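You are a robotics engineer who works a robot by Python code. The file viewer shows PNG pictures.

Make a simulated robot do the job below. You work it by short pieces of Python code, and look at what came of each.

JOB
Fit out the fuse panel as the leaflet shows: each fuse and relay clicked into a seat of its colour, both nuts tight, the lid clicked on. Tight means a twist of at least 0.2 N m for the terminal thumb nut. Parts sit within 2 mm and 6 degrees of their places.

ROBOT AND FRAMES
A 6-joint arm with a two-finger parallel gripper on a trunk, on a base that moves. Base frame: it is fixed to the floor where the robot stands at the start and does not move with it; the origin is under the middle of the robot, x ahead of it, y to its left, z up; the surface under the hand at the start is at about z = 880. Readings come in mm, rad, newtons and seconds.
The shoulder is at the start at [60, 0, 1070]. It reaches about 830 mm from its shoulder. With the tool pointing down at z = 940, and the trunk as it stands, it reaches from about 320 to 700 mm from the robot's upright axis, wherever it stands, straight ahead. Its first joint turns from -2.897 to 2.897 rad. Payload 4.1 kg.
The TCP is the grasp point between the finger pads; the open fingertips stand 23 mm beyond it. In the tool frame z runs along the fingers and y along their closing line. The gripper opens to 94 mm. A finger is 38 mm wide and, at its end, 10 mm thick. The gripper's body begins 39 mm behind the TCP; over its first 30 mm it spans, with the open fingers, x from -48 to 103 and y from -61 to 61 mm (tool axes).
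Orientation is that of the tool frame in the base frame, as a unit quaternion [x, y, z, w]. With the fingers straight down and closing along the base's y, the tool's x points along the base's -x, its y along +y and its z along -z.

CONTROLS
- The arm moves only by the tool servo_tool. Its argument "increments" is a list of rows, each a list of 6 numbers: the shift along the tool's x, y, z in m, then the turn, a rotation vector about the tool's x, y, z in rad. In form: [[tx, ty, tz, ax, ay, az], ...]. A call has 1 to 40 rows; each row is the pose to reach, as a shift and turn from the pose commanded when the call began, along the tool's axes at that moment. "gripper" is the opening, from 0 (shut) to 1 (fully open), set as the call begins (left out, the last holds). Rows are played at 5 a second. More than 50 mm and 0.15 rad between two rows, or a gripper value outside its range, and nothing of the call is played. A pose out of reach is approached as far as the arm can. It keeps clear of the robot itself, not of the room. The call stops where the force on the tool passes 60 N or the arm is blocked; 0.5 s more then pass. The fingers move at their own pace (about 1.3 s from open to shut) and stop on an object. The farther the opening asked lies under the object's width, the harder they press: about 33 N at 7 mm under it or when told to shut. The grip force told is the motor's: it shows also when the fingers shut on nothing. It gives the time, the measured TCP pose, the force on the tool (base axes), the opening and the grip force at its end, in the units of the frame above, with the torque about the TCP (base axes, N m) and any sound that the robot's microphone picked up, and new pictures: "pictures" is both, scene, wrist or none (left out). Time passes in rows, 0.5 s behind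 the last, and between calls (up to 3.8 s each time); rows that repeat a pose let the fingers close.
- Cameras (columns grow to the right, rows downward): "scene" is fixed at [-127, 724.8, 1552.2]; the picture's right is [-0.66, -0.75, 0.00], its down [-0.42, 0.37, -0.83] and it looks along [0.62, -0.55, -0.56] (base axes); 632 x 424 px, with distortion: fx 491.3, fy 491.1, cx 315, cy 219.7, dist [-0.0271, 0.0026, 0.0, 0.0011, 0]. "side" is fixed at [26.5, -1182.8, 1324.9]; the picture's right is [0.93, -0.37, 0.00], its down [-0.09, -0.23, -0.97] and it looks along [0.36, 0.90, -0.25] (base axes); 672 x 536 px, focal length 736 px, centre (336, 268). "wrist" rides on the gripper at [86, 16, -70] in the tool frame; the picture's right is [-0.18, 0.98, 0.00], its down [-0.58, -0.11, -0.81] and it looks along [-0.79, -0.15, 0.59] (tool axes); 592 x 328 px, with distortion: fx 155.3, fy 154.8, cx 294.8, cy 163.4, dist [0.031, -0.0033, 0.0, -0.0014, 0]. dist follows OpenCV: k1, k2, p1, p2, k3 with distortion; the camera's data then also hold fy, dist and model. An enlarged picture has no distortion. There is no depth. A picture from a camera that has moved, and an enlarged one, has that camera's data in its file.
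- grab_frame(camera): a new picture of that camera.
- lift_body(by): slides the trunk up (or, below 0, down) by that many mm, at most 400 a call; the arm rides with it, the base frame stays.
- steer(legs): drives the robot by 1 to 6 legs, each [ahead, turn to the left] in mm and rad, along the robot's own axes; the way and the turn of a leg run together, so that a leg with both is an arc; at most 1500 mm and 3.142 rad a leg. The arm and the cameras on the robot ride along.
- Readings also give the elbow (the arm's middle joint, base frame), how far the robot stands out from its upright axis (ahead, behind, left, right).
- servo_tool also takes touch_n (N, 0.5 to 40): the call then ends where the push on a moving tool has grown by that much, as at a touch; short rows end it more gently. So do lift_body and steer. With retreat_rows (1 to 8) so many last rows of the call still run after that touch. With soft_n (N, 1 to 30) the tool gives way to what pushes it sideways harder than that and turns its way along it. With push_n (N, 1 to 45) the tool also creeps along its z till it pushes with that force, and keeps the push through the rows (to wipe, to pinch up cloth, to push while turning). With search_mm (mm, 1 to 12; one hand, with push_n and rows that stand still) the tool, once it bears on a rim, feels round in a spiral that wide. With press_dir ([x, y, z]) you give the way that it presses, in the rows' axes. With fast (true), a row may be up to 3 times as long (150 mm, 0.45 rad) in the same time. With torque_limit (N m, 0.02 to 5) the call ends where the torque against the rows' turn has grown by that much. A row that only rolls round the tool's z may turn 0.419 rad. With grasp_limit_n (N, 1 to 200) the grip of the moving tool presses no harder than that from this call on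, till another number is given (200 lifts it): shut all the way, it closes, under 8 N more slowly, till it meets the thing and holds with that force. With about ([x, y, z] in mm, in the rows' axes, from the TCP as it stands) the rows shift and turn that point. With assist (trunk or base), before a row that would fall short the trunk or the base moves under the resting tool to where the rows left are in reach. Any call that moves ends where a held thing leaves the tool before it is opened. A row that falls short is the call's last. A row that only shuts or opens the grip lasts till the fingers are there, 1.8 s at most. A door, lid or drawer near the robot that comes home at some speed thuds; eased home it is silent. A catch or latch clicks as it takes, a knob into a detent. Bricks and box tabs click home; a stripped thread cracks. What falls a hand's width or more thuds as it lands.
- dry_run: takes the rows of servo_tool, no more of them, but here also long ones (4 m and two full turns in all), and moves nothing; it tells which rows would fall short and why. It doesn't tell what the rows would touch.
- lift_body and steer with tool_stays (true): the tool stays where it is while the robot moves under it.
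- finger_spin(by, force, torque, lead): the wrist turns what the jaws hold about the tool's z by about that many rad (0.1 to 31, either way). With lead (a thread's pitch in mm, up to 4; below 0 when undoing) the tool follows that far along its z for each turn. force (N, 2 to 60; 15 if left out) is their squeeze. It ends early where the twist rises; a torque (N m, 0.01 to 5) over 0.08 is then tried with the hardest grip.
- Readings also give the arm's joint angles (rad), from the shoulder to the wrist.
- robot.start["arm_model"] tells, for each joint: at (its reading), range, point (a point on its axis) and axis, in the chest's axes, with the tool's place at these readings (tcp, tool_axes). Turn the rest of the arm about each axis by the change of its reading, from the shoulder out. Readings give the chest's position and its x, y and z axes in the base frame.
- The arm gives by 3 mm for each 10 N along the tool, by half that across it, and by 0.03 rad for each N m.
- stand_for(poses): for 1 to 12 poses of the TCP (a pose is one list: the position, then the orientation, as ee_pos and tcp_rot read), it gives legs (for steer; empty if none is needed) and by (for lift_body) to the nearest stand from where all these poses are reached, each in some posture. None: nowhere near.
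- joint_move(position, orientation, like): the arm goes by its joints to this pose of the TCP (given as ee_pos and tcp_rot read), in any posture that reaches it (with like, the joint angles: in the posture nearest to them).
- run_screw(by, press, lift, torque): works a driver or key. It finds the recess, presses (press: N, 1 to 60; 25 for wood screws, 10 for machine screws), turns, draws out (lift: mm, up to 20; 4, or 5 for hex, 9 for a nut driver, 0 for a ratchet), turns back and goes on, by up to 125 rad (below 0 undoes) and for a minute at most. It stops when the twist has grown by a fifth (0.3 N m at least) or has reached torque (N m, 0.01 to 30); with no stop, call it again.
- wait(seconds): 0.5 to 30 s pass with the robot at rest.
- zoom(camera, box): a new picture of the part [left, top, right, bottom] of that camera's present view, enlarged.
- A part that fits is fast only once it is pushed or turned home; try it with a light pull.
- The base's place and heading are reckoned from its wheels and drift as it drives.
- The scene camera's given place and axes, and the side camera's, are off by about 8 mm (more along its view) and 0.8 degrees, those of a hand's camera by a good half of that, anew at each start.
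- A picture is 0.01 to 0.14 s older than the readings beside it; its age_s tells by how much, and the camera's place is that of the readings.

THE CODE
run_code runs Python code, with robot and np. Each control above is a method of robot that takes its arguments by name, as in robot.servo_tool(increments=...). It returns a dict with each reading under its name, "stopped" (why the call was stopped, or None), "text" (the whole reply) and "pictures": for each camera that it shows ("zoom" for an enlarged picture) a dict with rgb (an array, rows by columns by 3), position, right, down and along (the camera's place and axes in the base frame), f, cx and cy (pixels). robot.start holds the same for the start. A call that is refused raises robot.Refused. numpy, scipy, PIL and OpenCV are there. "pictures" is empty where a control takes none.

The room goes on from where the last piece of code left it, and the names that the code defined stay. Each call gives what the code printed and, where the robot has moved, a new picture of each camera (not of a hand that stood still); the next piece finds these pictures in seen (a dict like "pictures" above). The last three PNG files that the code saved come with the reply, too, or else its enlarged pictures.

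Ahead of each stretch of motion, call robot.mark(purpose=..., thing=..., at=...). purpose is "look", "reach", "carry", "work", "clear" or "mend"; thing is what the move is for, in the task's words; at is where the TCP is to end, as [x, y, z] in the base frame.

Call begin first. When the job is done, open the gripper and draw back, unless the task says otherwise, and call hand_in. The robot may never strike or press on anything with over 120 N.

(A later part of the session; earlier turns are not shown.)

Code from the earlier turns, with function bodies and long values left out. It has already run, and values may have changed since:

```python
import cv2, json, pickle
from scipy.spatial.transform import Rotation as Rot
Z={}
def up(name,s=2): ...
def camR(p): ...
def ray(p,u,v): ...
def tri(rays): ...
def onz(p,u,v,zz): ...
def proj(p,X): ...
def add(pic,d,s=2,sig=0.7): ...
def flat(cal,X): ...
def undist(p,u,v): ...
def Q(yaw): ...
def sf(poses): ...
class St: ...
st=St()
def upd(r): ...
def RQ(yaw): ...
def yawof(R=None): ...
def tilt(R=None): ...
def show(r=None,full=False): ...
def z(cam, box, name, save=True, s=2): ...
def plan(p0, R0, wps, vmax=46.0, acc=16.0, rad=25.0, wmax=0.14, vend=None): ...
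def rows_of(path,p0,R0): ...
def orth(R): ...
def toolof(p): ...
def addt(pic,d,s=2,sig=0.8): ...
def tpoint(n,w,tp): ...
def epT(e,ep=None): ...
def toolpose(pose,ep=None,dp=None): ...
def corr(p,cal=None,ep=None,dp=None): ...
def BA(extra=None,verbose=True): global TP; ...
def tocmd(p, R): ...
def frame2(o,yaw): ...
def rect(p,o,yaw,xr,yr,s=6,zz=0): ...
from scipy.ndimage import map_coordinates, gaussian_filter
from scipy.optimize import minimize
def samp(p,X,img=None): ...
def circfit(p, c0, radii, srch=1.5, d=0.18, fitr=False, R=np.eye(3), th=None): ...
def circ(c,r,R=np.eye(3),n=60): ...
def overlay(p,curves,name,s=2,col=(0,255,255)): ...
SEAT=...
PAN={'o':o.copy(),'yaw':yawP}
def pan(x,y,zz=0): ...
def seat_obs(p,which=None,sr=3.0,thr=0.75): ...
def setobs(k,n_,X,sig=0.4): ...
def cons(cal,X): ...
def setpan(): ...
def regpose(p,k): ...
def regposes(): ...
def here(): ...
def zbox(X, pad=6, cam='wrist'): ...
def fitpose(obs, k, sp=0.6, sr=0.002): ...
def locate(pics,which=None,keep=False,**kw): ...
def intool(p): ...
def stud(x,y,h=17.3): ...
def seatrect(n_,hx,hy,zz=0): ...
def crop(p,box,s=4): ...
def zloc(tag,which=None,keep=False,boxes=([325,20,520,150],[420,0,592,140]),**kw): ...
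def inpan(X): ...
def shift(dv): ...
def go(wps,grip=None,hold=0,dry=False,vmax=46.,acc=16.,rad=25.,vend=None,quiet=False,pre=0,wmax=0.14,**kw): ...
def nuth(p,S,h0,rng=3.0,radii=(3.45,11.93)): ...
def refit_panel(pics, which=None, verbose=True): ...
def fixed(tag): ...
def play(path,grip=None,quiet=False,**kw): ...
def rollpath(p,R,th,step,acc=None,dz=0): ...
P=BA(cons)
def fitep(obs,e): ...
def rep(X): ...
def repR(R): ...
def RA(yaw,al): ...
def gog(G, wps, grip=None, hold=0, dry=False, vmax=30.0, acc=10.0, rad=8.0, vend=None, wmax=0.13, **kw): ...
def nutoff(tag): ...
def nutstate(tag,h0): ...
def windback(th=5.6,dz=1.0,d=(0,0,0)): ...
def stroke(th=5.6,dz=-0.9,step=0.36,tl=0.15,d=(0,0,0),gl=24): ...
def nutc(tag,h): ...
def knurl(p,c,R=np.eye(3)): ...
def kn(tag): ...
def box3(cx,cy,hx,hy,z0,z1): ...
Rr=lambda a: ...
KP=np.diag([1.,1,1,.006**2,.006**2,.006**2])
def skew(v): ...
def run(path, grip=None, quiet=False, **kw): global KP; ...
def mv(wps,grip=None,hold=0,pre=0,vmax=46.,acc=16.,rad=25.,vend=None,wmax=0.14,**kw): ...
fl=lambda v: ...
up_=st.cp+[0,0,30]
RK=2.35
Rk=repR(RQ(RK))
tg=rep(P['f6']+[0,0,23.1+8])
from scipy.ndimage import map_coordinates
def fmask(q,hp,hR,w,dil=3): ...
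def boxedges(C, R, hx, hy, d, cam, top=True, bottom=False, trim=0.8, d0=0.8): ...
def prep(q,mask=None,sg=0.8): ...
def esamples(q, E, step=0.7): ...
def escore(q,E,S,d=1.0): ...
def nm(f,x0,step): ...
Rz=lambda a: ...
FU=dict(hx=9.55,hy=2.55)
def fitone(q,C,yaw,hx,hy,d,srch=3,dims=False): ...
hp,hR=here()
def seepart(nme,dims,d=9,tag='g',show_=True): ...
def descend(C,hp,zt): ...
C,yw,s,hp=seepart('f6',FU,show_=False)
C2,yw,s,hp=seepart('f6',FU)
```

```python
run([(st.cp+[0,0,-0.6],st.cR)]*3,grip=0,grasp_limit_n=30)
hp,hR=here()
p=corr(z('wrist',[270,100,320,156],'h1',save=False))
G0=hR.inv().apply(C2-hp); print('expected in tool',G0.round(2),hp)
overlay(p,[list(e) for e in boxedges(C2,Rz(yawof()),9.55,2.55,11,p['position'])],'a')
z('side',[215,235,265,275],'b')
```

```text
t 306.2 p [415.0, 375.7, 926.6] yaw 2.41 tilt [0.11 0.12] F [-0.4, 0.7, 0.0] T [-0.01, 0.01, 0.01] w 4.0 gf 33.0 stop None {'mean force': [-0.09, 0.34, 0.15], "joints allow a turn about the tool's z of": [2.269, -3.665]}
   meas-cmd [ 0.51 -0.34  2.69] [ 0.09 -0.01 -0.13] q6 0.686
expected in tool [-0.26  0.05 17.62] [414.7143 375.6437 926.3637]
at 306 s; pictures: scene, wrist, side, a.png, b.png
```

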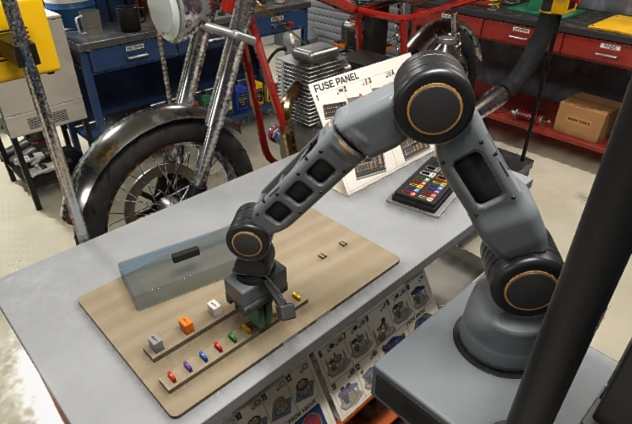

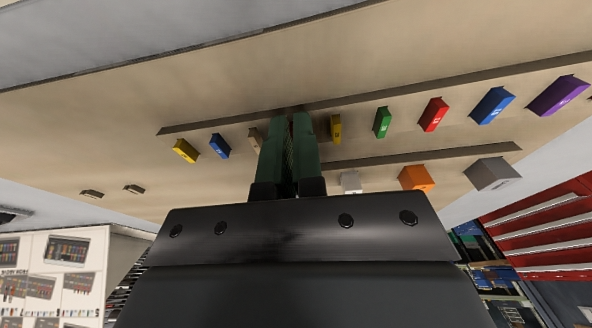

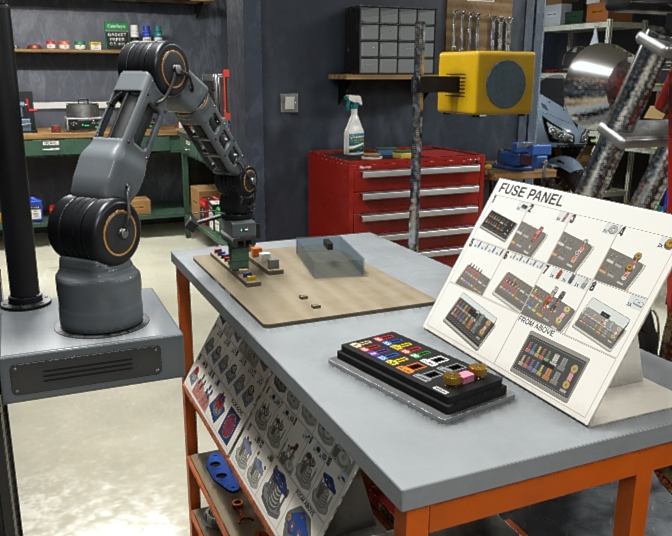

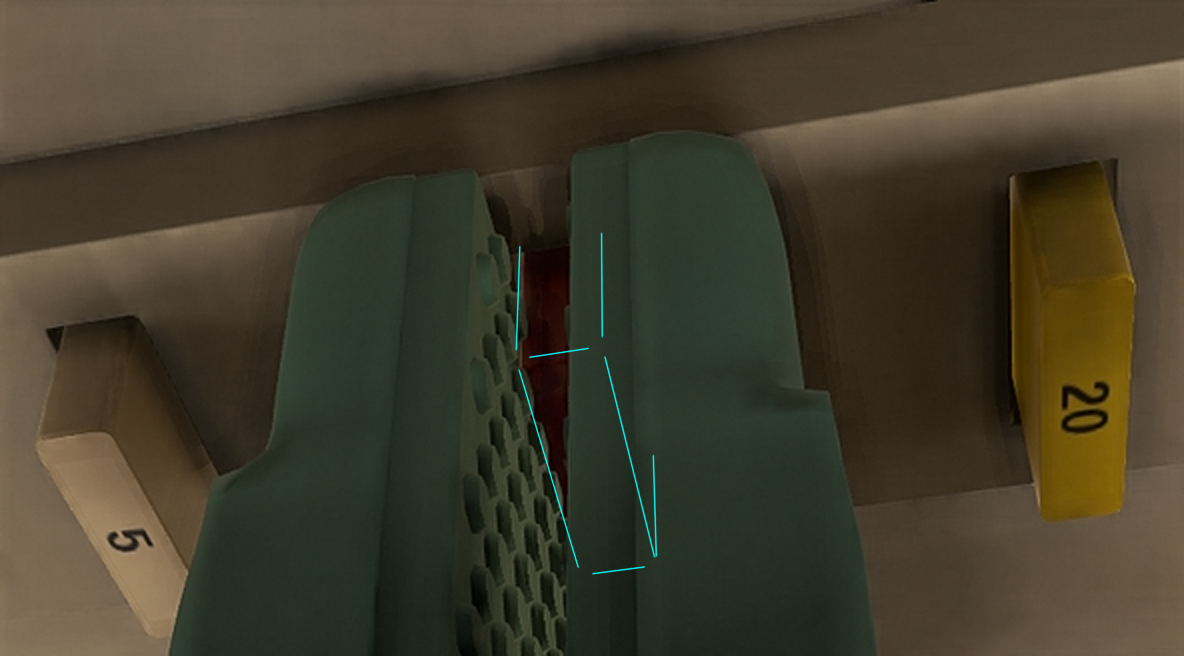

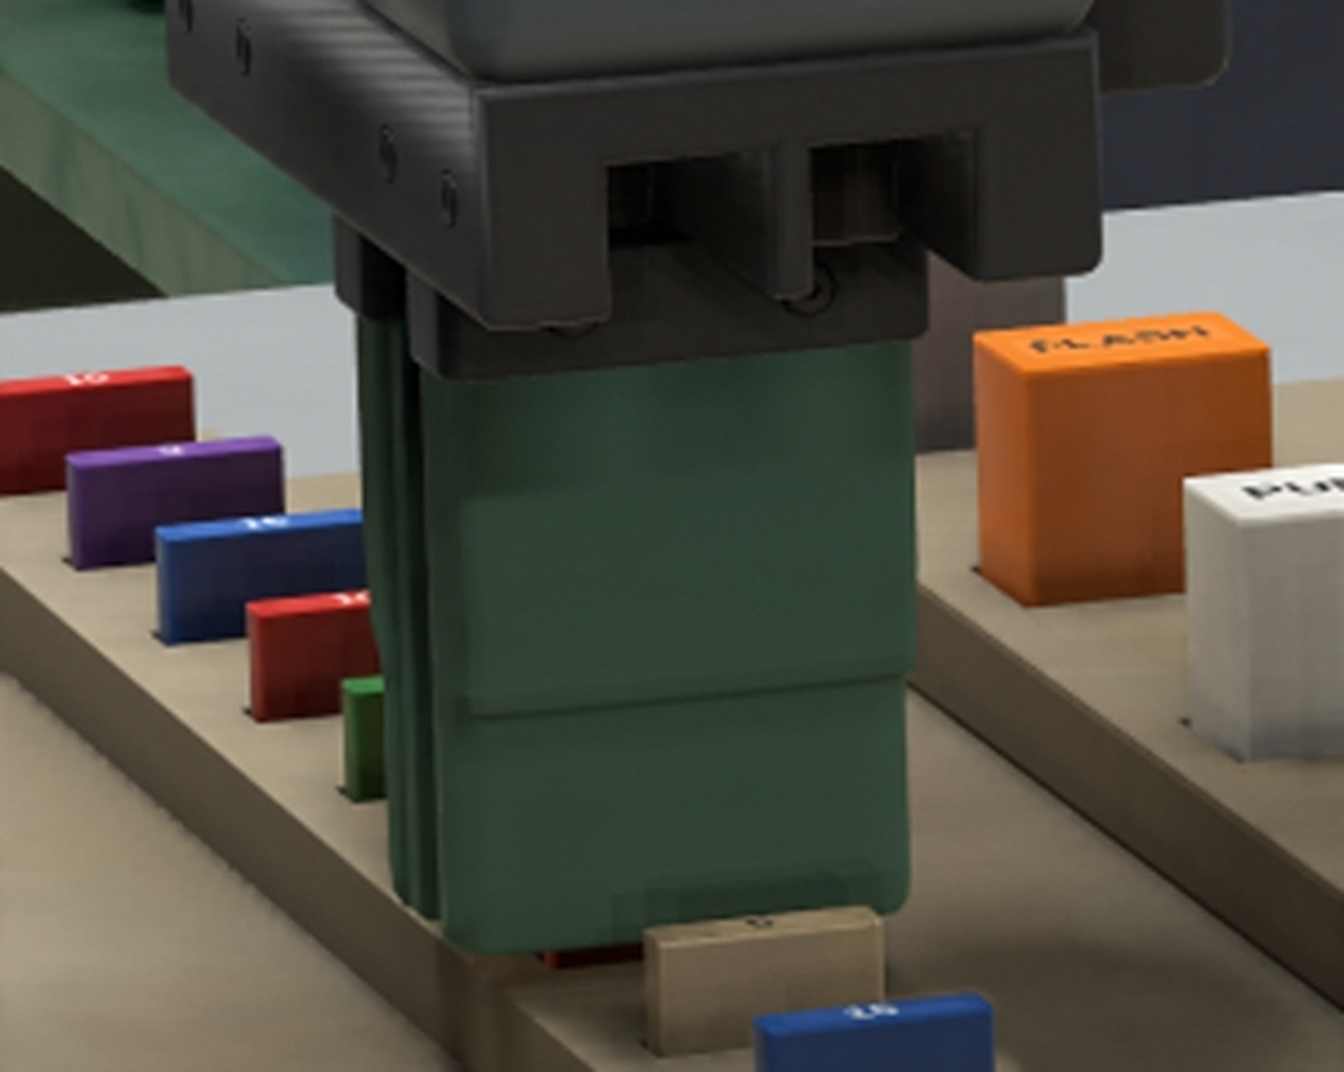

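```python
Rw=repR(RQ(PAN['yaw']))
def carry(seat,G,H=19.7,gap=3.5,lift=44,vmax=38,via=None):
    tg=rep(pan(*SEAT[seat],gap+H))-Rw.apply(G)
    wps=[(st.cp+[0,0,lift],st.cR)]+(via or [])+[(tg+[-2,8,22],Rw),(tg,Rw)]
    mv(wps,vmax=vmax,acc=10,vend=8,rad=14,hold=2)
    return tg
G=np.array([0.15,0,17.2])
robot.mark(purpose='carry',thing='red 10 A fuse',at=fl(rep(pan(*SEAT['F0'],27))))
carry('F0',G)
hp,hR=here(); print(inpan(hp+hR.apply(G)).round(2))
def sbox(X,r=22,cam='side'):
    p=corr(Z['b']) if cam=='side' else None
    f=robot.grab_frame(camera=cam)['pictures'][cam]; f['cam']=cam; u,v=proj(corr(f),X); return [u-r*1.25,v-r,u+r*1.25,v+r]
p=corr(z('wrist',[260,85,330,150],'i1',save=False)); q=corr(z('side',sbox(pan(*SEAT['F0'],8)),'i2',save=False))
E=lambda c:[list(e) for e in boxedges(hp+hR.apply(G),Rz(yawof(hR)),9.55,2.55,19.7,c['position'],bottom=True)]
overlay(p,[seatrect('F0',9.8,2.85)],'a'); overlay(q,[seatrect('F0',9.8,2.85)],'b')
```

```text
t 310.9 p [522.3, -164.8, 953.6] yaw 14.01 tilt [-0.24  0.09] F [-0.8, -0.1, 0.0] T [0.01, -0.02, 0.03] w 4.0 gf 32.9 stop None {'mean force': [0.12, -0.7, -0.53], "joints allow a turn about the tool's z of": [3.665, -2.094]}
   meas-cmd [-0.79 -0.04  0.98] [ 0.08  0.24 -0.44] q6 -0.796
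[22.24 45.12 24.08]
at 311 s; pictures: scene, wrist, side, a.png, b.png
```

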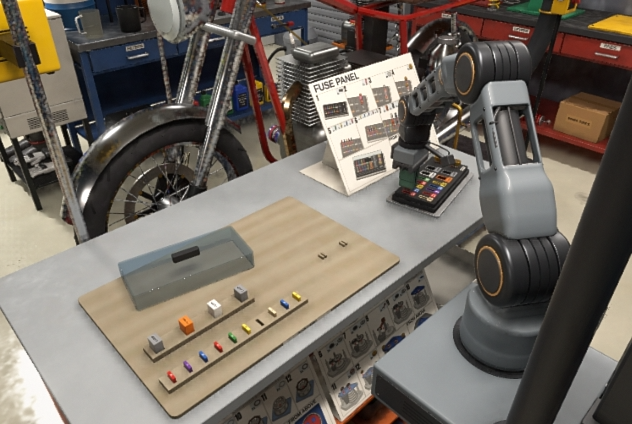

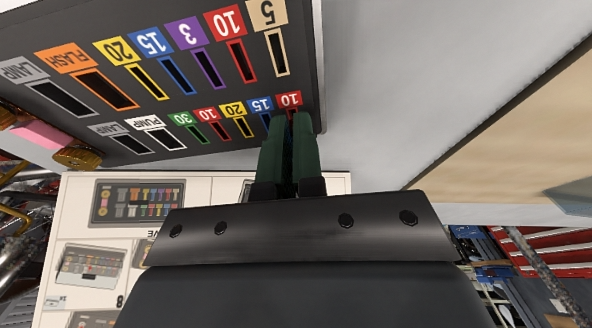

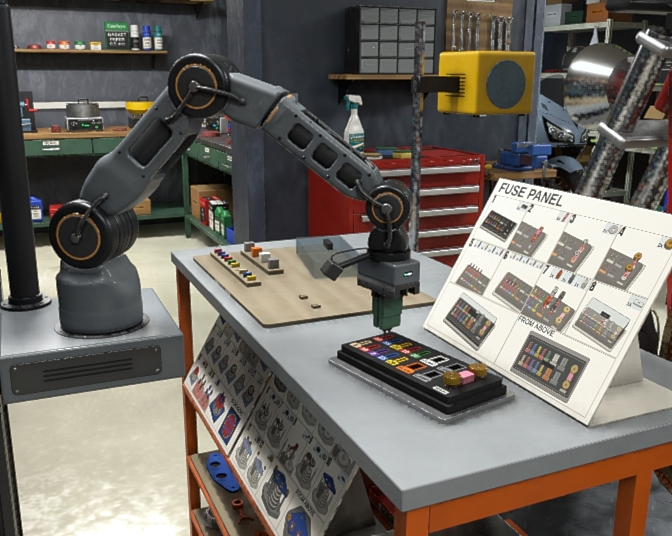

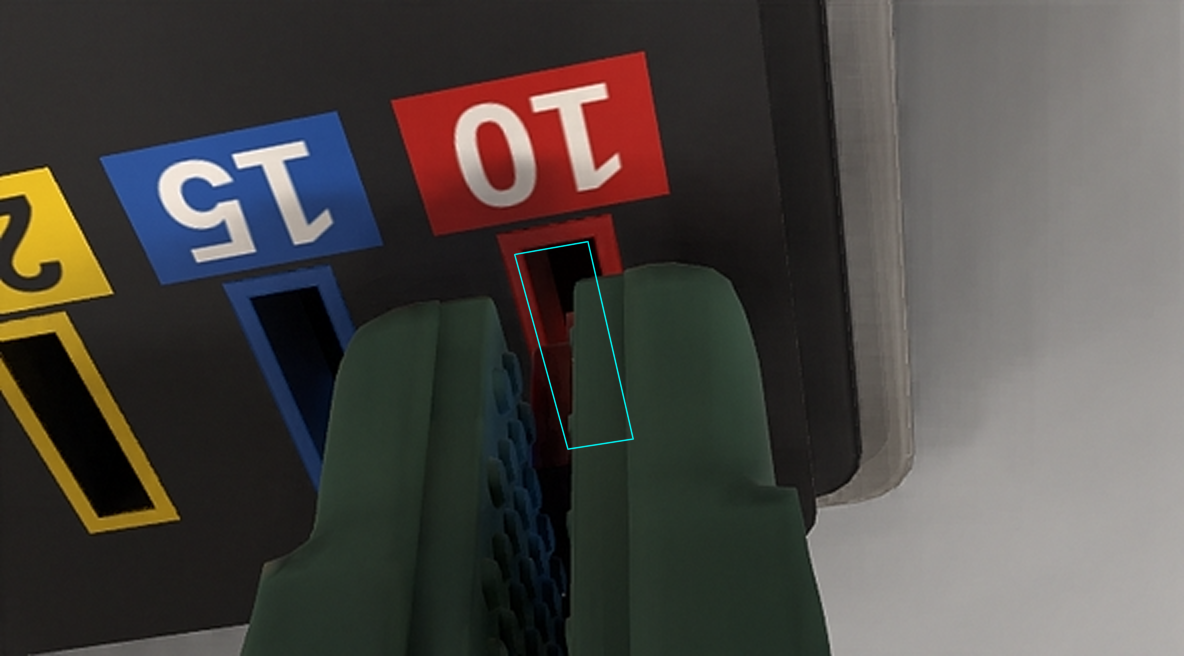

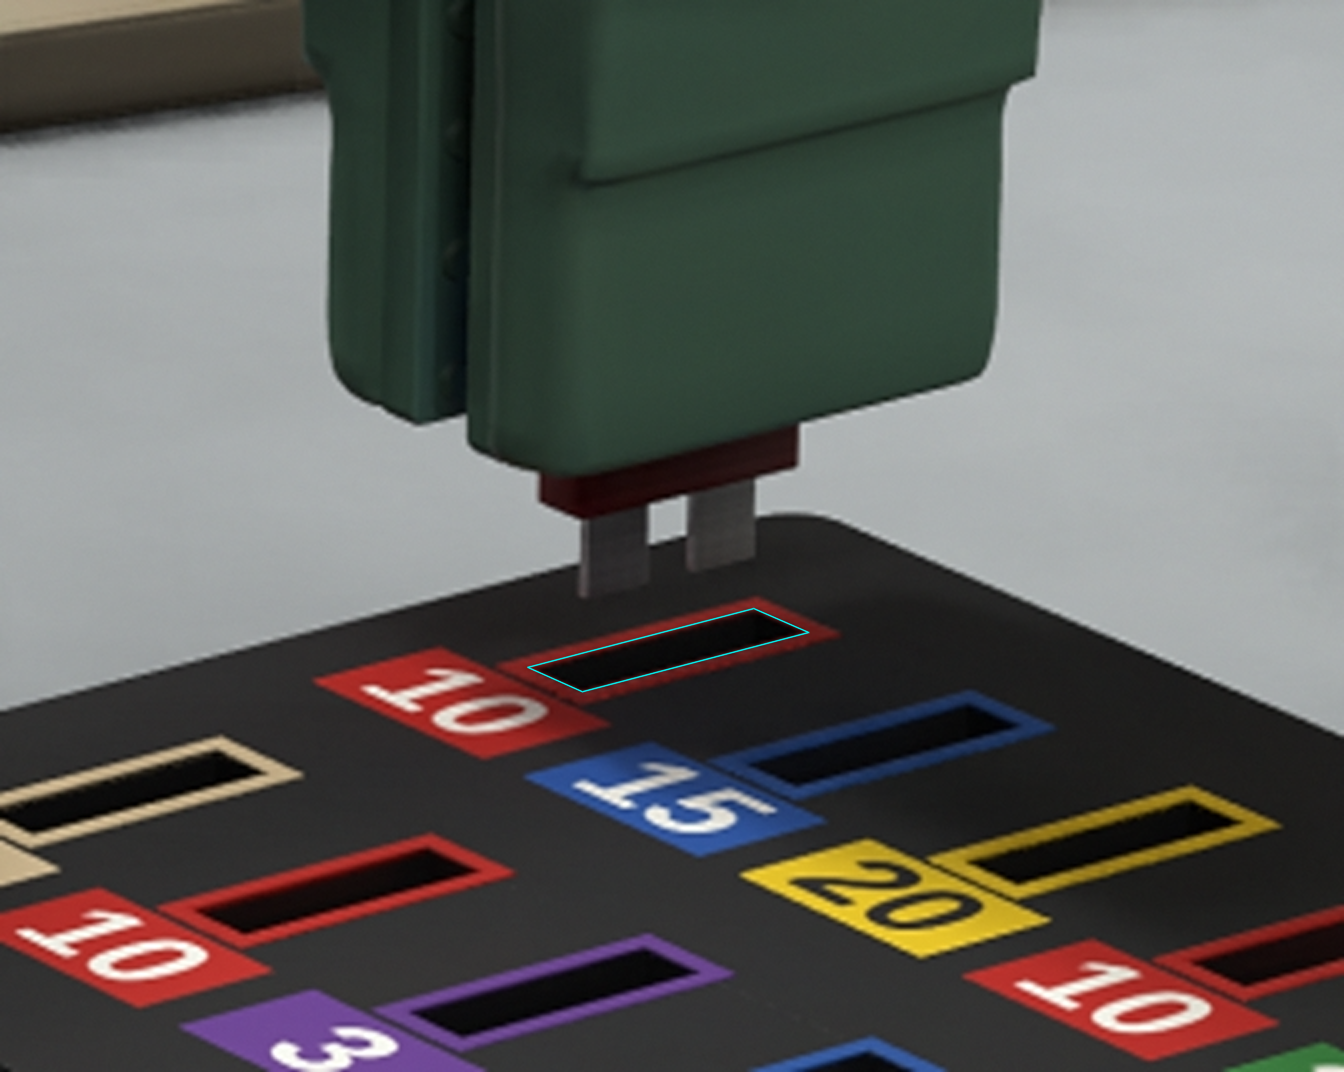

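```python
zloc('L',boxes=([170,0,330,100],[170,80,300,160],[20,40,190,160]))
hp,hR=here(); print('fuse top in panel',inpan(hp+hR.apply(G)).round(2),'yaw',round(yawof(hR),2),tilt(hR).round(2))
def fuse_edges(B,R,cam,hx=9.55,hy=2.55,bl=6.5,b0=2.05,b1=7.25,up=6):
    # B: centre of the body's underside; R: z up
    E=boxedges(B+R.apply([0,0,up]),R,hx,hy,up,cam,top=False,bottom=True,trim=0.6,d0=0)
    for sg in(-1,1):
        L=[((b0,-1.4),(b0,-bl+.5)),((b1,-1.4),(b1,-bl+.5)),((b0+.5,-bl),(b1-.5,-bl))]
        E+=[(B+R.apply([sg*a[0],0,a[1]]),B+R.apply([sg*b[0],0,b[1]])) for a,b in L]
    return E
p=corr(Z['i2']); q=prep(p,fmask(p,hp,hR,st.w))
Rup=hR*Rot.from_euler('y',180,degrees=True)
B0=hp+hR.apply(G+[0,0,12.3]); E0=np.array(fuse_edges(B0,Rup,q['position'])); S=esamples(q,E0,0.4)
g=np.arange(-3,3.01,0.3); b=max((escore(q,E0+Rup.apply([a,0,c]),S,1.5).mean(),a,c) for a in g for c in g); print(b)
f=lambda x:-escore(q,fuse_edges(B0+Rup.apply([x[0],0,x[1]]),Rup*Rot.from_euler('y',x[2]*3,degrees=True),q['position'],hx=9.55+x[3],bl=6.5+x[4],b0=2.05+x[5],b1=7.25+x[6]),S).mean()
x,s=nm(f,[b[1],b[2],0,0,0,0,0],0.2); print(x.round(2),s)
B=B0+Rup.apply([x[0],0,x[1]]); print('body underside in panel',inpan(B).round(2),'in tool',hR.inv().apply(B-hp).round(2))
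overlay(p,[list(e) for e in fuse_edges(B,Rup*Rot.from_euler('y',x[2]*3,degrees=True),q['position'],hx=9.55+x[3],bl=6.5+x[4],b0=2.05+x[5],b1=7.25+x[6])]+[seatrect('F0',9.8,2.85)],'b')
print({k:np.round(v[1:],2) for k,v in seat_obs(p).items()})
p=corr(Z['i1']); overlay(p,[list(e) for e in boxedges(B+[0,0,12.3],Rup,9.55,2.55,12.3,p['position'],bottom=True)]+[seatrect('F0',9.8,2.85),seatrect('F1',9.8,2.85),seatrect('F2',9.8,2.85)],'a')
```

```text
seats ['N0', 'N1', 'N2', 'F2', 'F3', 'F4', 'F4', 'N3', 'N4', 'RF0', 'RF1', 'RN0', 'RN1'] dpose [ 0.19 -0.48  0.43 -0.19 -0.9  -0.95] rms 0.14
fuse top in panel [22.31 44.6  24.51] yaw 14.01 [-0.21  0.03]
(np.float32(8.150844), np.float64(1.1999999999999975), np.float64(-0.6000000000000014))
[ 0.94 -0.57 -0.07 -0.1   0.4  -0.4   0.29] 7.959824562072754
body underside in panel [23.21 44.61 11.64] in tool [-0.79 -0.   30.07]
{'F0': array([-0.03, -0.11,  0.94]), 'F1': array([-0.03, -0.11,  0.93]), 'F2': array([-0.03, -0.09,  0.93]), 'N1': array([-0.06, -0.04,  0.95]), 'N2': array([-0.04, -0.01,  0.97])}
at 311 s; pictures: b.png, a.png
```

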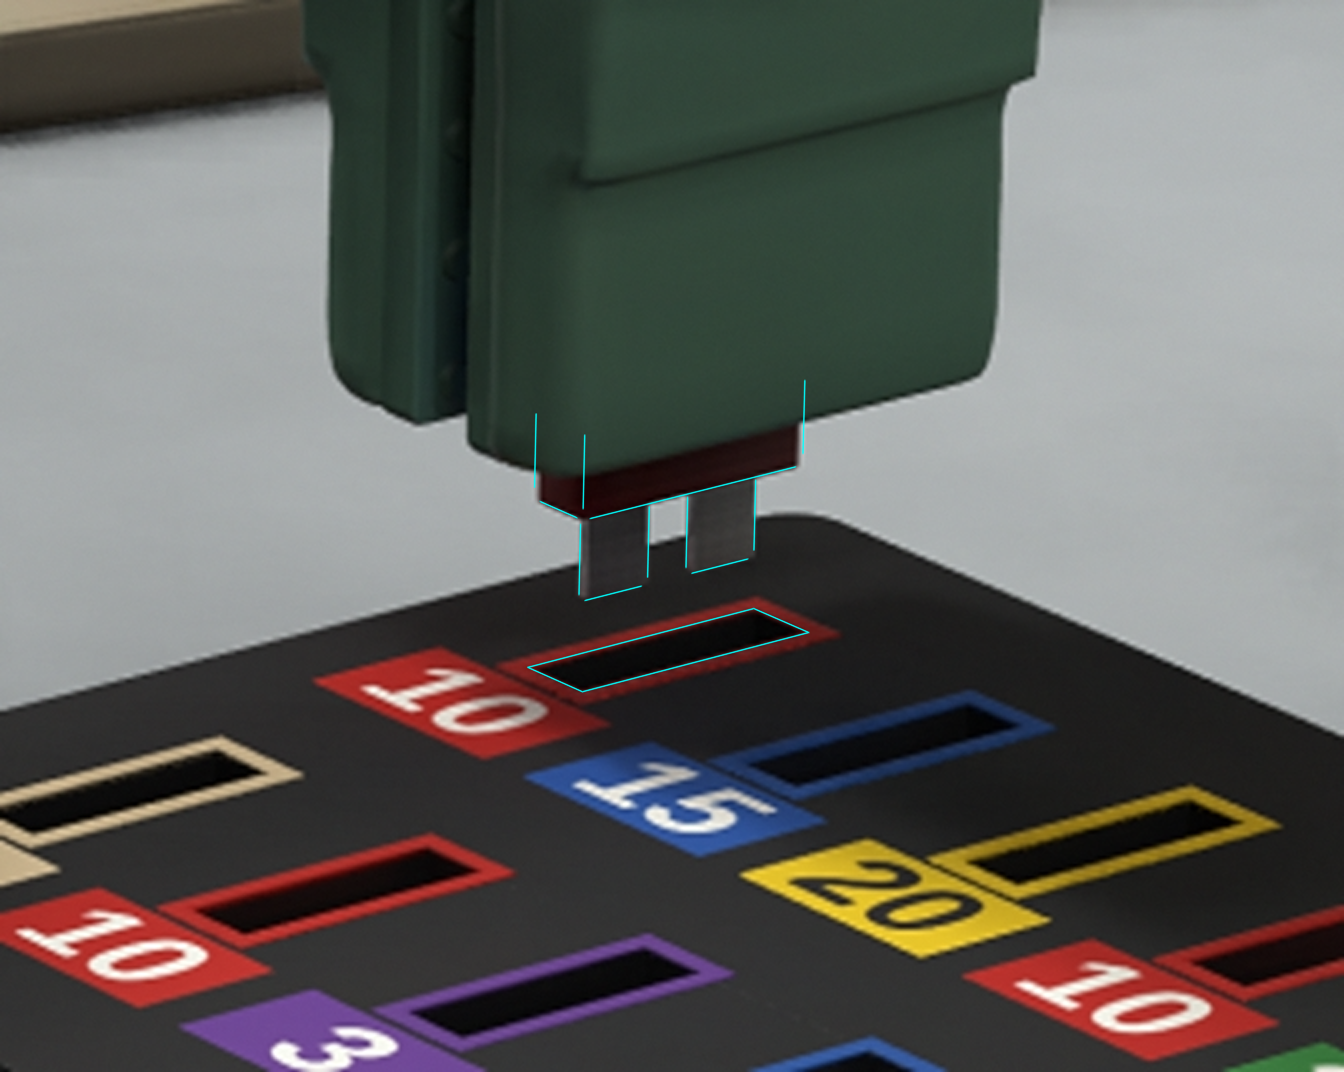

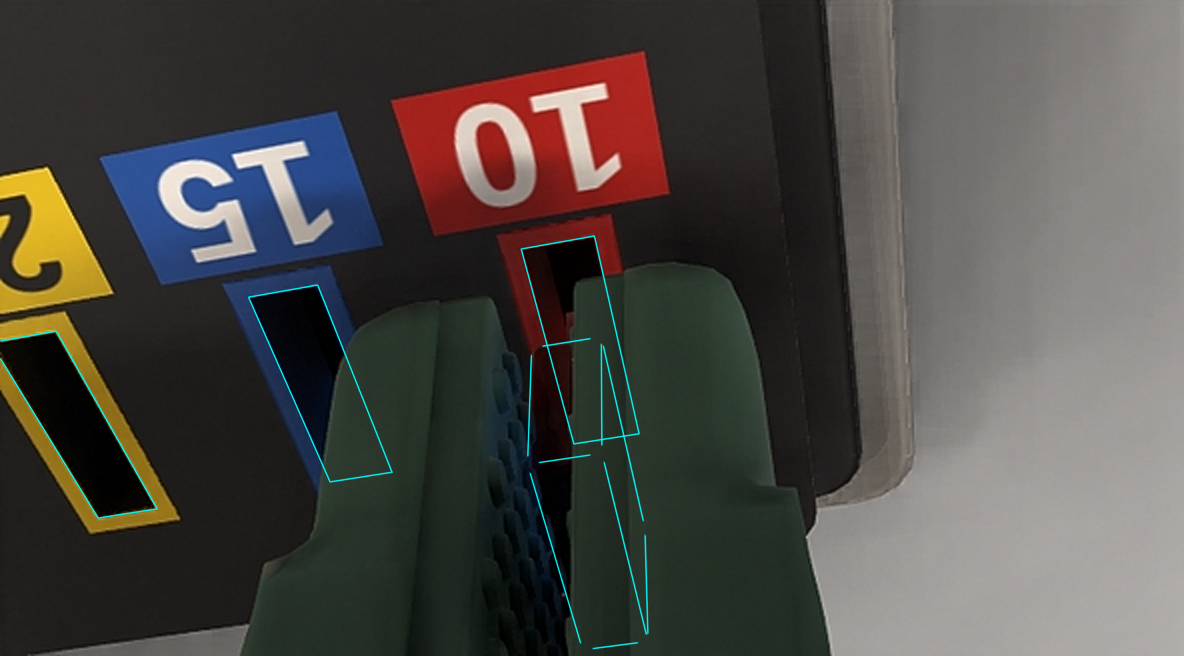

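```python
GB=hR.inv().apply(B-hp)
FB=dict(hx=9.45,bl=6.8,b0=1.65,b1=7.5)
BOX={'F':([170,0,330,100],[170,80,300,160],[20,40,190,160])}
def down(c,depths,**kw): return run([(c+[0,0,-d],st.cR) for d in depths],**kw)
e=pan(*SEAT['F0'],0)-B; c=shift([e[0],e[1],0])
down(c,[1.5,4.5,7.5,10,11.6,12.8,14,15],touch_n=5)
print(st.r['text'])
zloc('L',boxes=BOX['F']); hp,hR=here(); print('underside in panel',inpan(hp+hR.apply(GB)).round(2))
z('side',sbox(pan(*SEAT['F0'],8)),'b'); z('wrist',[260,85,330,150],'a')
```

```text
t 312.9 p [523.3, -164.5, 941.5] yaw 14.01 tilt [-0.13  0.1 ] F [0.8, 0.4, 0.4] T [0.02, -0.07, 0.0] w 4.0 gf 32.9 stop stopped in row 7: the force on the tool changed by as much as was asked; the commanded pose now lies on the row's line, as far along as the tool got {"joints allow a turn about the tool's z of": [3.665, -2.094], 'stopped in row 7': "the force on the tool changed by as much as was asked; the commanded pose now lies on the row's line, as far along as the tool got"}
   meas-cmd [0.6  0.95 0.  ] [ 0.11  0.08 -0.4 ] q6 -0.796
time_s: 312.9
ee_pos: [523.3, -164.5, 941.5]
tcp_rot: [-0.122, 0.993, 0.001, -0.001]
wrist_force: [0.8, 0.4, 0.4]
torque: [0.02, -0.07, 0.0]
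grip_width: 4.0
gripper_force: 32.9
joint angles: [0.581, 0.623, 0.0, 1.625, -0.002, 0.895, -0.796]
elbow: [279.3, -15.1, 1298.5]
joints allow a turn about the tool's z of: [3.665, -2.094]
trunk travel left (down, up): [-500.0, 90.0]
robot x, y, heading: [42.4, 95.7, 0.031]
stands out: [531.0, 259.0, 276.0, 327.0]
chest position: [41.1, 93.9, 1069.0]
chest axes: [[0.9995, 0.0311, 0.0], [-0.0311, 0.9995, 0.0], [0.0, 0.0, 1.0]]
stopped in row 7: the force on the tool changed by as much as was asked; the commanded pose now lies on the row's line, as far along as the tool got
seats ['N0', 'N1', 'F2', 'F3', 'F4', 'F4', 'N3', 'N4', 'RN0', 'RN1'] dpose [-1.01 -0.4  -0.07 -0.32  0.82  0.13] rms 0.13
underside in panel [23.19 44.08  0.36]
at 313 s; pictures: scene, wrist, side, b.png, a.png
```

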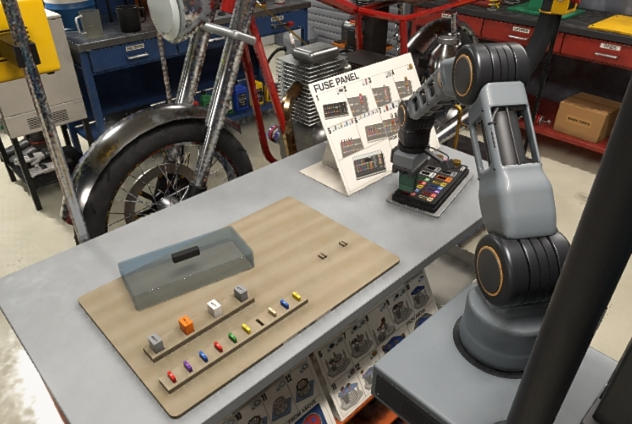

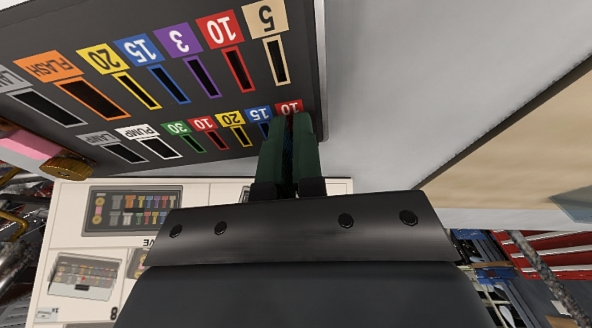

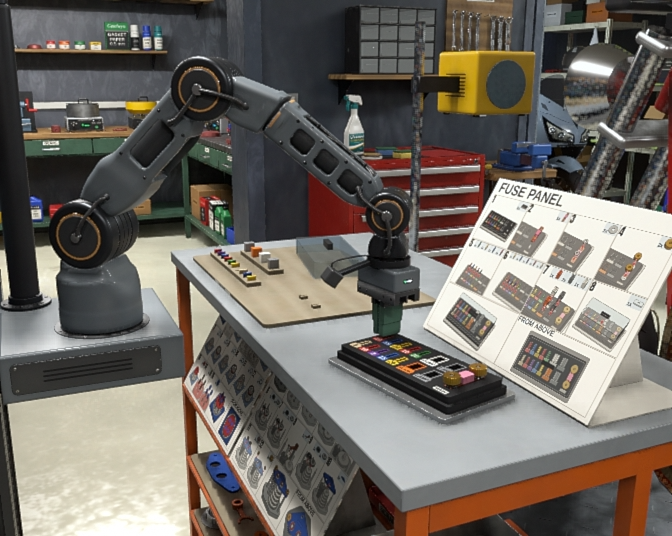

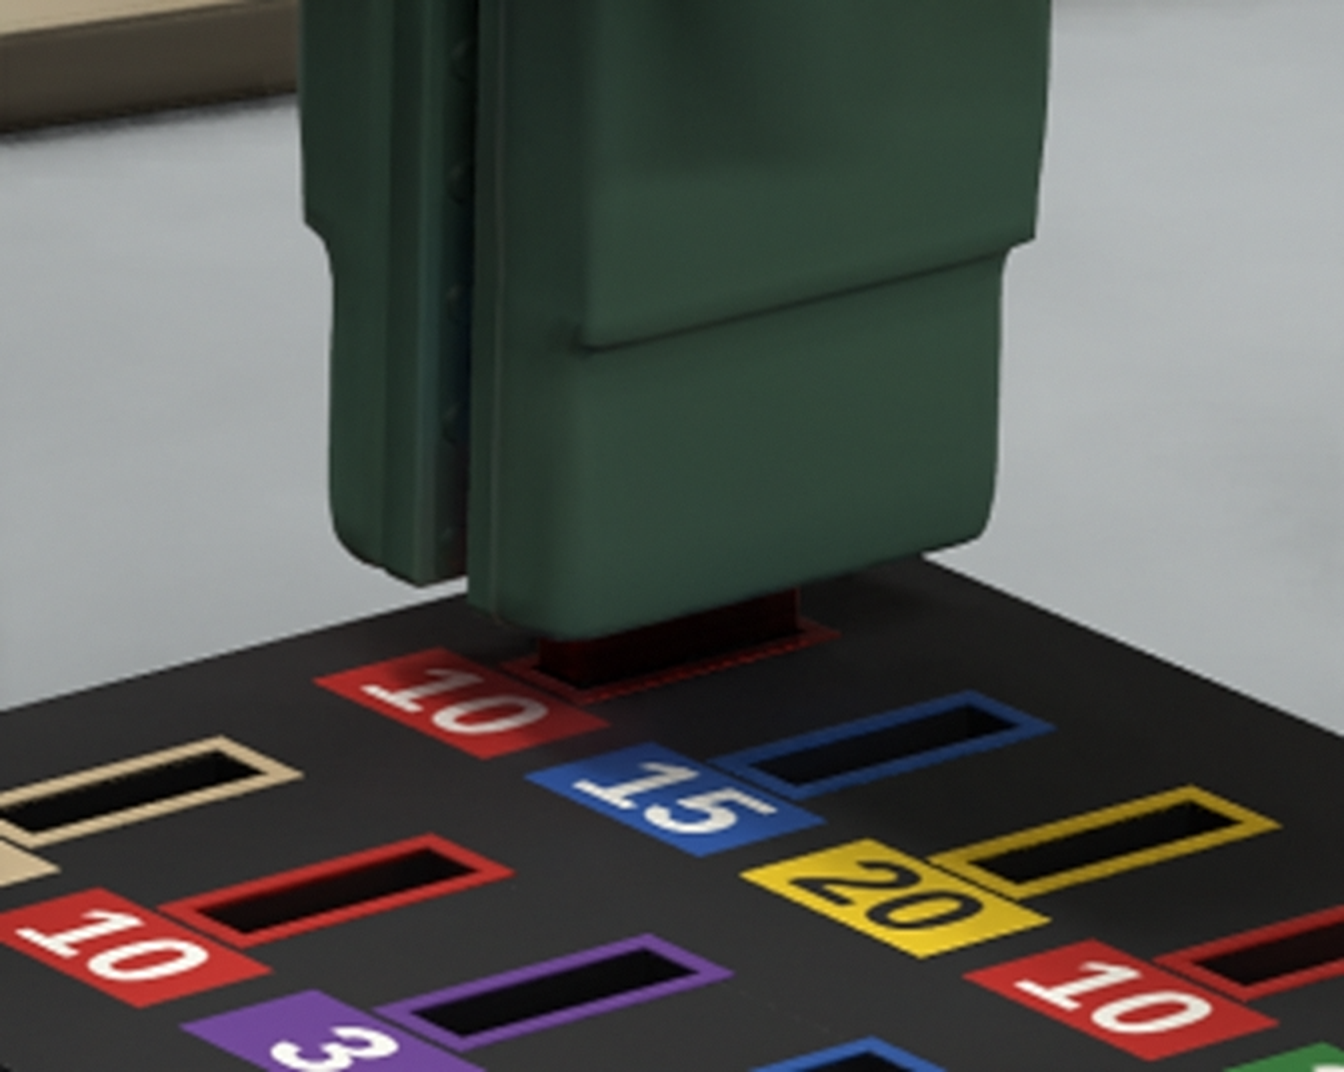

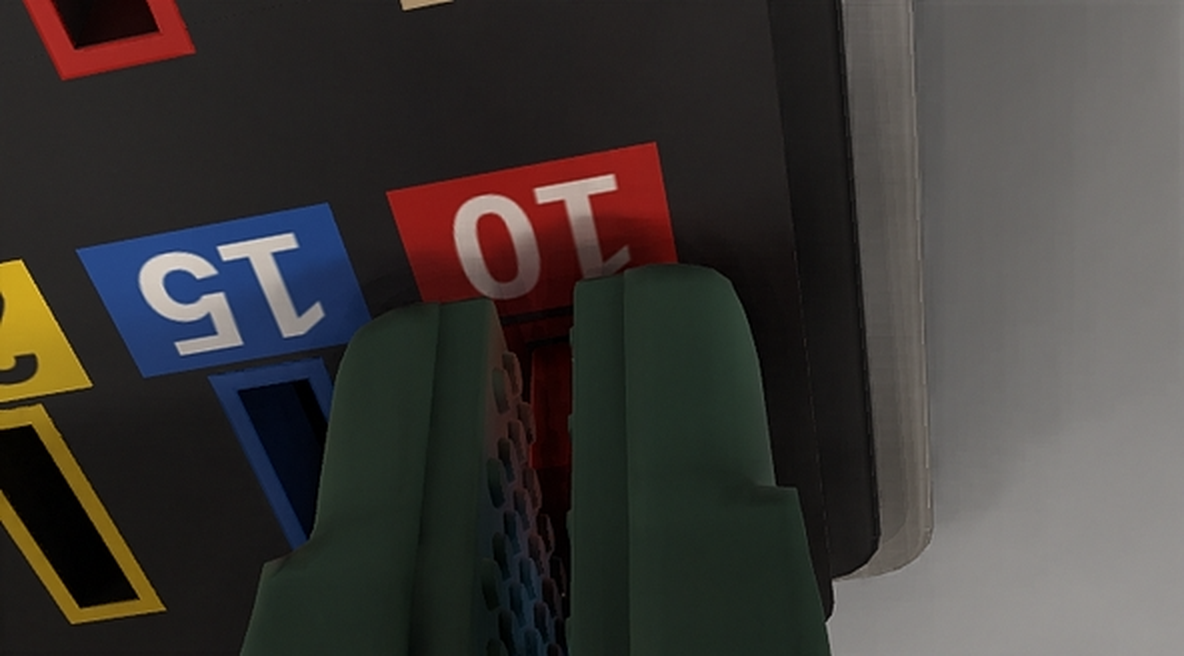

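```python
robot.mark(purpose='work',thing='red 10 A fuse',at=fl(st.p-[0,0,3]))
down(st.cp.copy(),[1.2,2.4,3.6,4.8,6,7,8,9],touch_n=16)
print(st.r['text'])
zloc('L',boxes=BOX['F']); hp,hR=here(); print('underside in panel',inpan(hp+hR.apply(GB)).round(2))
z('side',sbox(pan(*SEAT['F0'],8)),'b'); z('wrist',[260,85,330,150],'a')
```

```text
t 314.9 p [524.4, -164.4, 937.0] yaw 14.01 tilt [-0.24  0.09] F [-2.1, 0.6, 6.1] T [0.09, 0.07, 0.01] w 4.0 gf 33.1 stop None {"joints allow a turn about the tool's z of": [3.665, -2.094], 'heard': 'snap'}
   meas-cmd [1.7  1.05 4.5 ] [ 0.1  0.2 -0.4] q6 -0.798
time_s: 314.9
ee_pos: [524.4, -164.4, 937.0]
tcp_rot: [-0.122, 0.993, 0.001, -0.002]
wrist_force: [-2.1, 0.6, 6.1]
torque: [0.09, 0.07, 0.01]
grip_width: 4.0
gripper_force: 33.1
joint angles: [0.581, 0.635, 0.0, 1.623, 0.0, 0.888, -0.798]
elbow: [282.3, -17.5, 1297.6]
joints allow a turn about the tool's z of: [3.665, -2.094]
trunk travel left (down, up): [-500.0, 90.0]
robot x, y, heading: [42.4, 95.7, 0.031]
stands out: [531.0, 259.0, 276.0, 327.0]
chest position: [39.8, 93.5, 1070.5]
chest axes: [[0.9995, 0.0309, 0.0006], [-0.0309, 0.9995, -0.0004], [-0.0006, 0.0004, 1.0]]
heard: snap
seats ['N0', 'N1', 'F2', 'F3', 'F4', 'F4', 'N3', 'N4', 'RN0', 'RN1'] dpose [-0.74 -0.43  0.4  -0.32 -0.34 -0.05] rms 0.12
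underside in panel [23.19 44.01 -4.77]
at 315 s; pictures: scene, wrist, side, b.png, a.png
```

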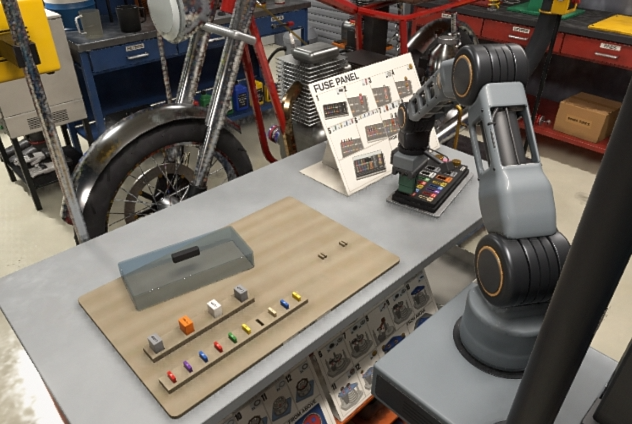

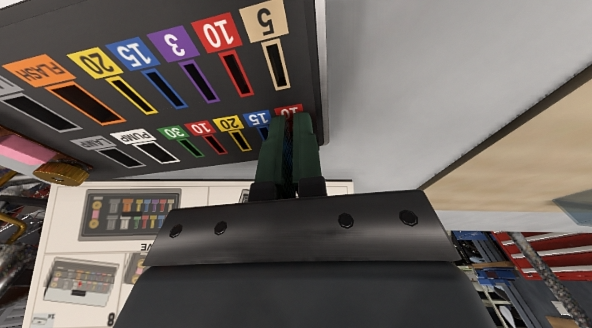

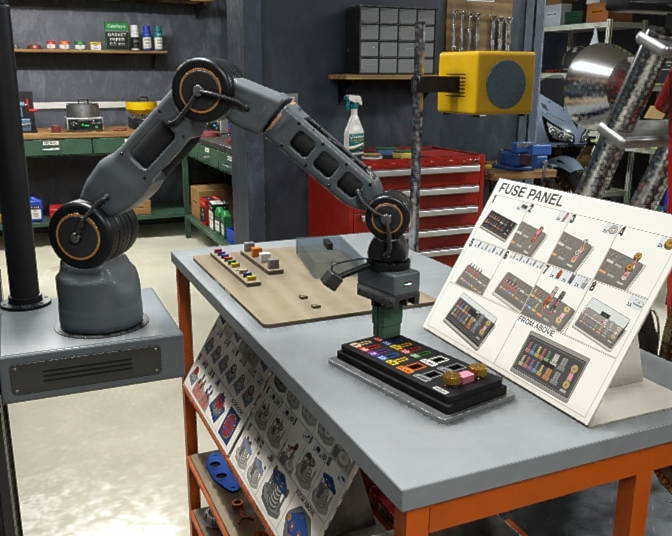

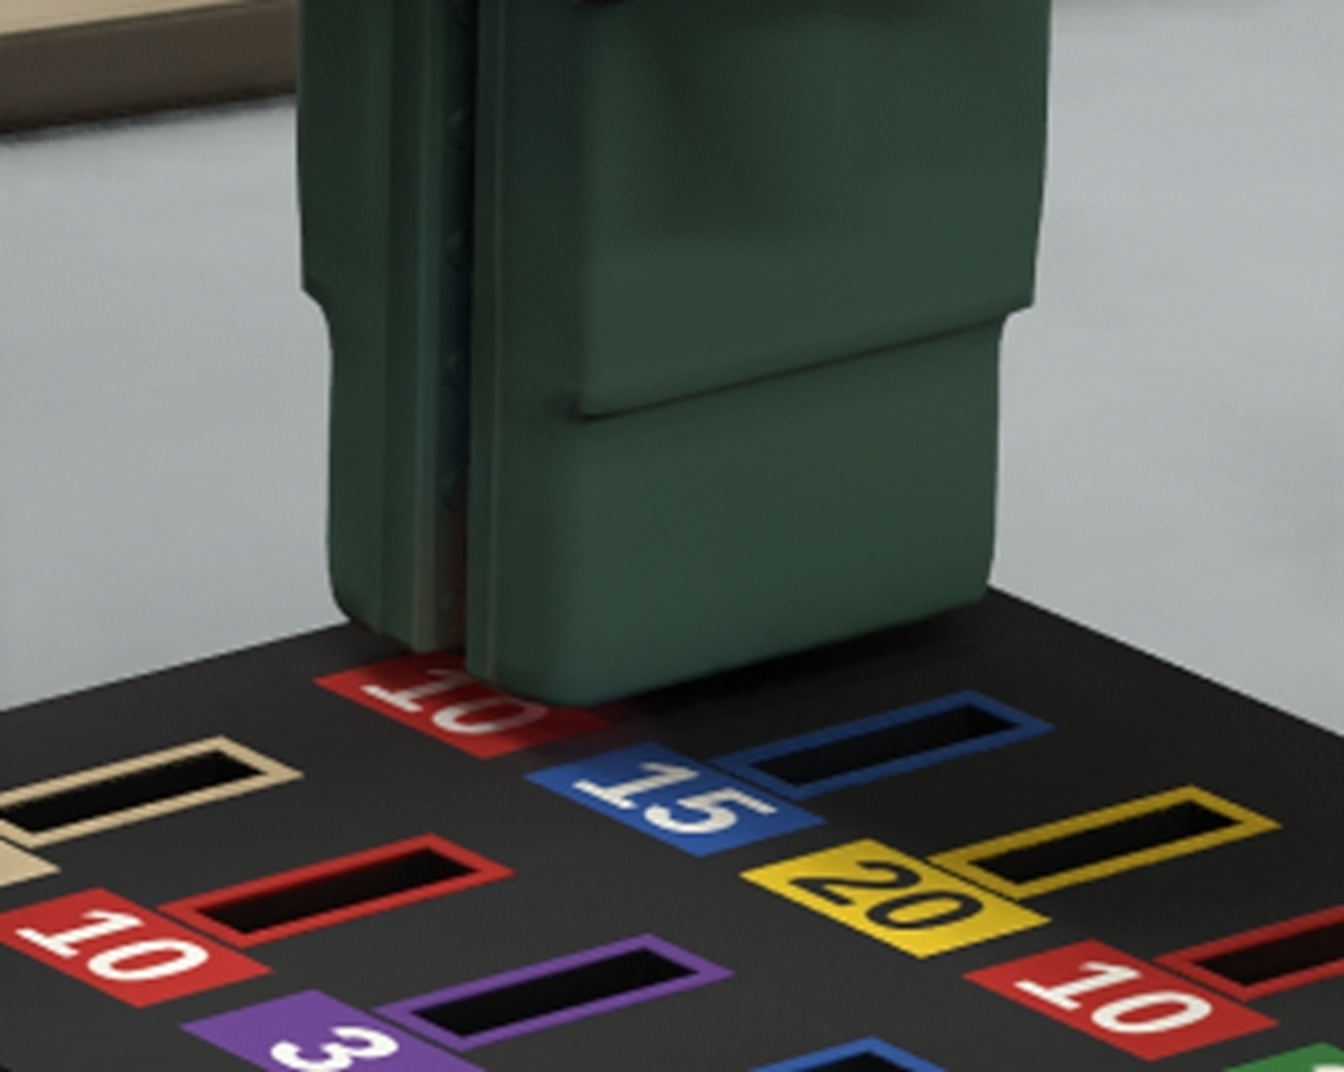

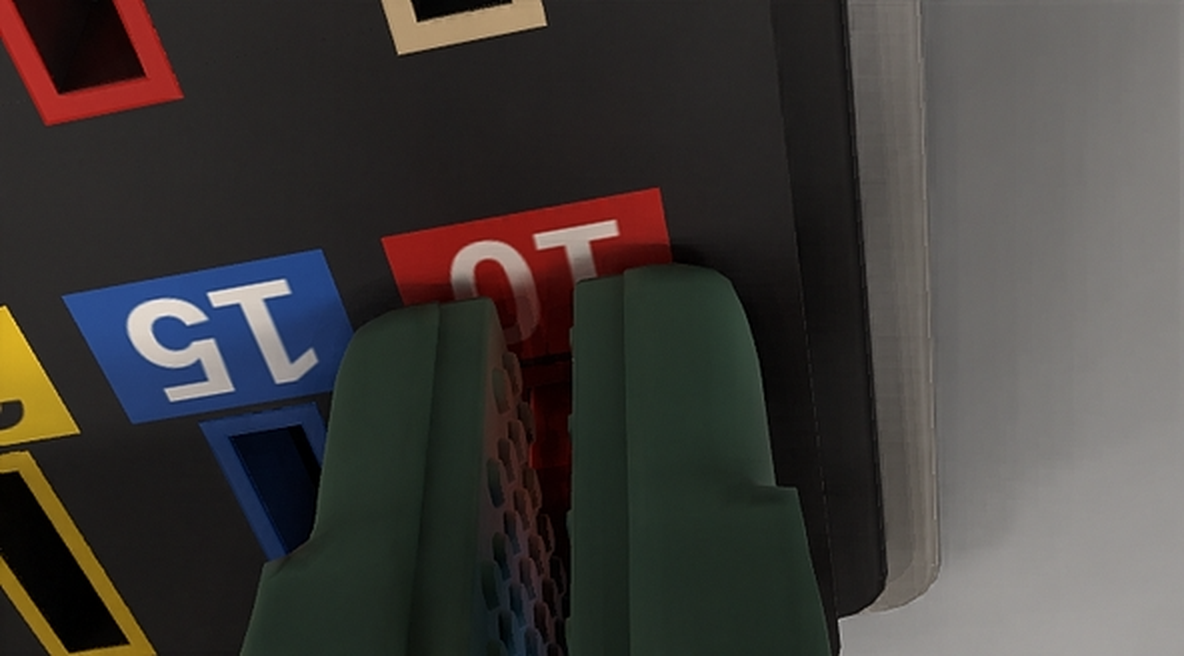

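```python
down(st.cp.copy(),[-2.2,-4.4,-6,-6])
zloc('L',boxes=BOX['F']); hp,hR=here(); print('underside in panel',inpan(hp+hR.apply(GB)).round(2))
print(st.r['text'])
```

```text
t 315.7 p [524.4, -164.3, 937.1] yaw 14.01 tilt [-0.24  0.09] F [0.2, -0.2, -4.7] T [0.03, -0.01, -0.02] w 4.0 gf 33.0 stop None {"joints allow a turn about the tool's z of": [3.665, -2.094]}
   meas-cmd [ 1.7   1.15 -1.4 ] [ 0.1  0.2 -0.4] q6 -0.796
seats ['N0', 'N1', 'F2', 'F3', 'F4', 'F4', 'N3', 'N4', 'RN0', 'RN1'] dpose [-0.71 -0.44  0.39 -0.37 -0.06 -0.03] rms 0.12
underside in panel [23.18 44.03 -4.76]
time_s: 315.7
ee_pos: [524.4, -164.3, 937.1]
tcp_rot: [-0.122, 0.993, 0.001, -0.002]
wrist_force: [0.2, -0.2, -4.7]
torque: [0.03, -0.01, -0.02]
grip_width: 4.0
gripper_force: 33.0
joint angles: [0.581, 0.632, 0.0, 1.627, -0.002, 0.887, -0.796]
elbow: [277.2, -16.8, 1299.7]
joints allow a turn about the tool's z of: [3.665, -2.094]
trunk travel left (down, up): [-500.0, 90.0]
robot x, y, heading: [42.4, 95.7, 0.031]
stands out: [531.0, 259.0, 275.0, 327.0]
chest position: [41.4, 93.3, 1070.6]
chest axes: [[0.9995, 0.0311, -0.0003], [-0.0311, 0.9995, 0.0002], [0.0003, -0.0002, 1.0]]
at 316 s; pictures: scene, wrist, side, 459_zoom.png, 460_zoom.png, 461_zoom.png
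```

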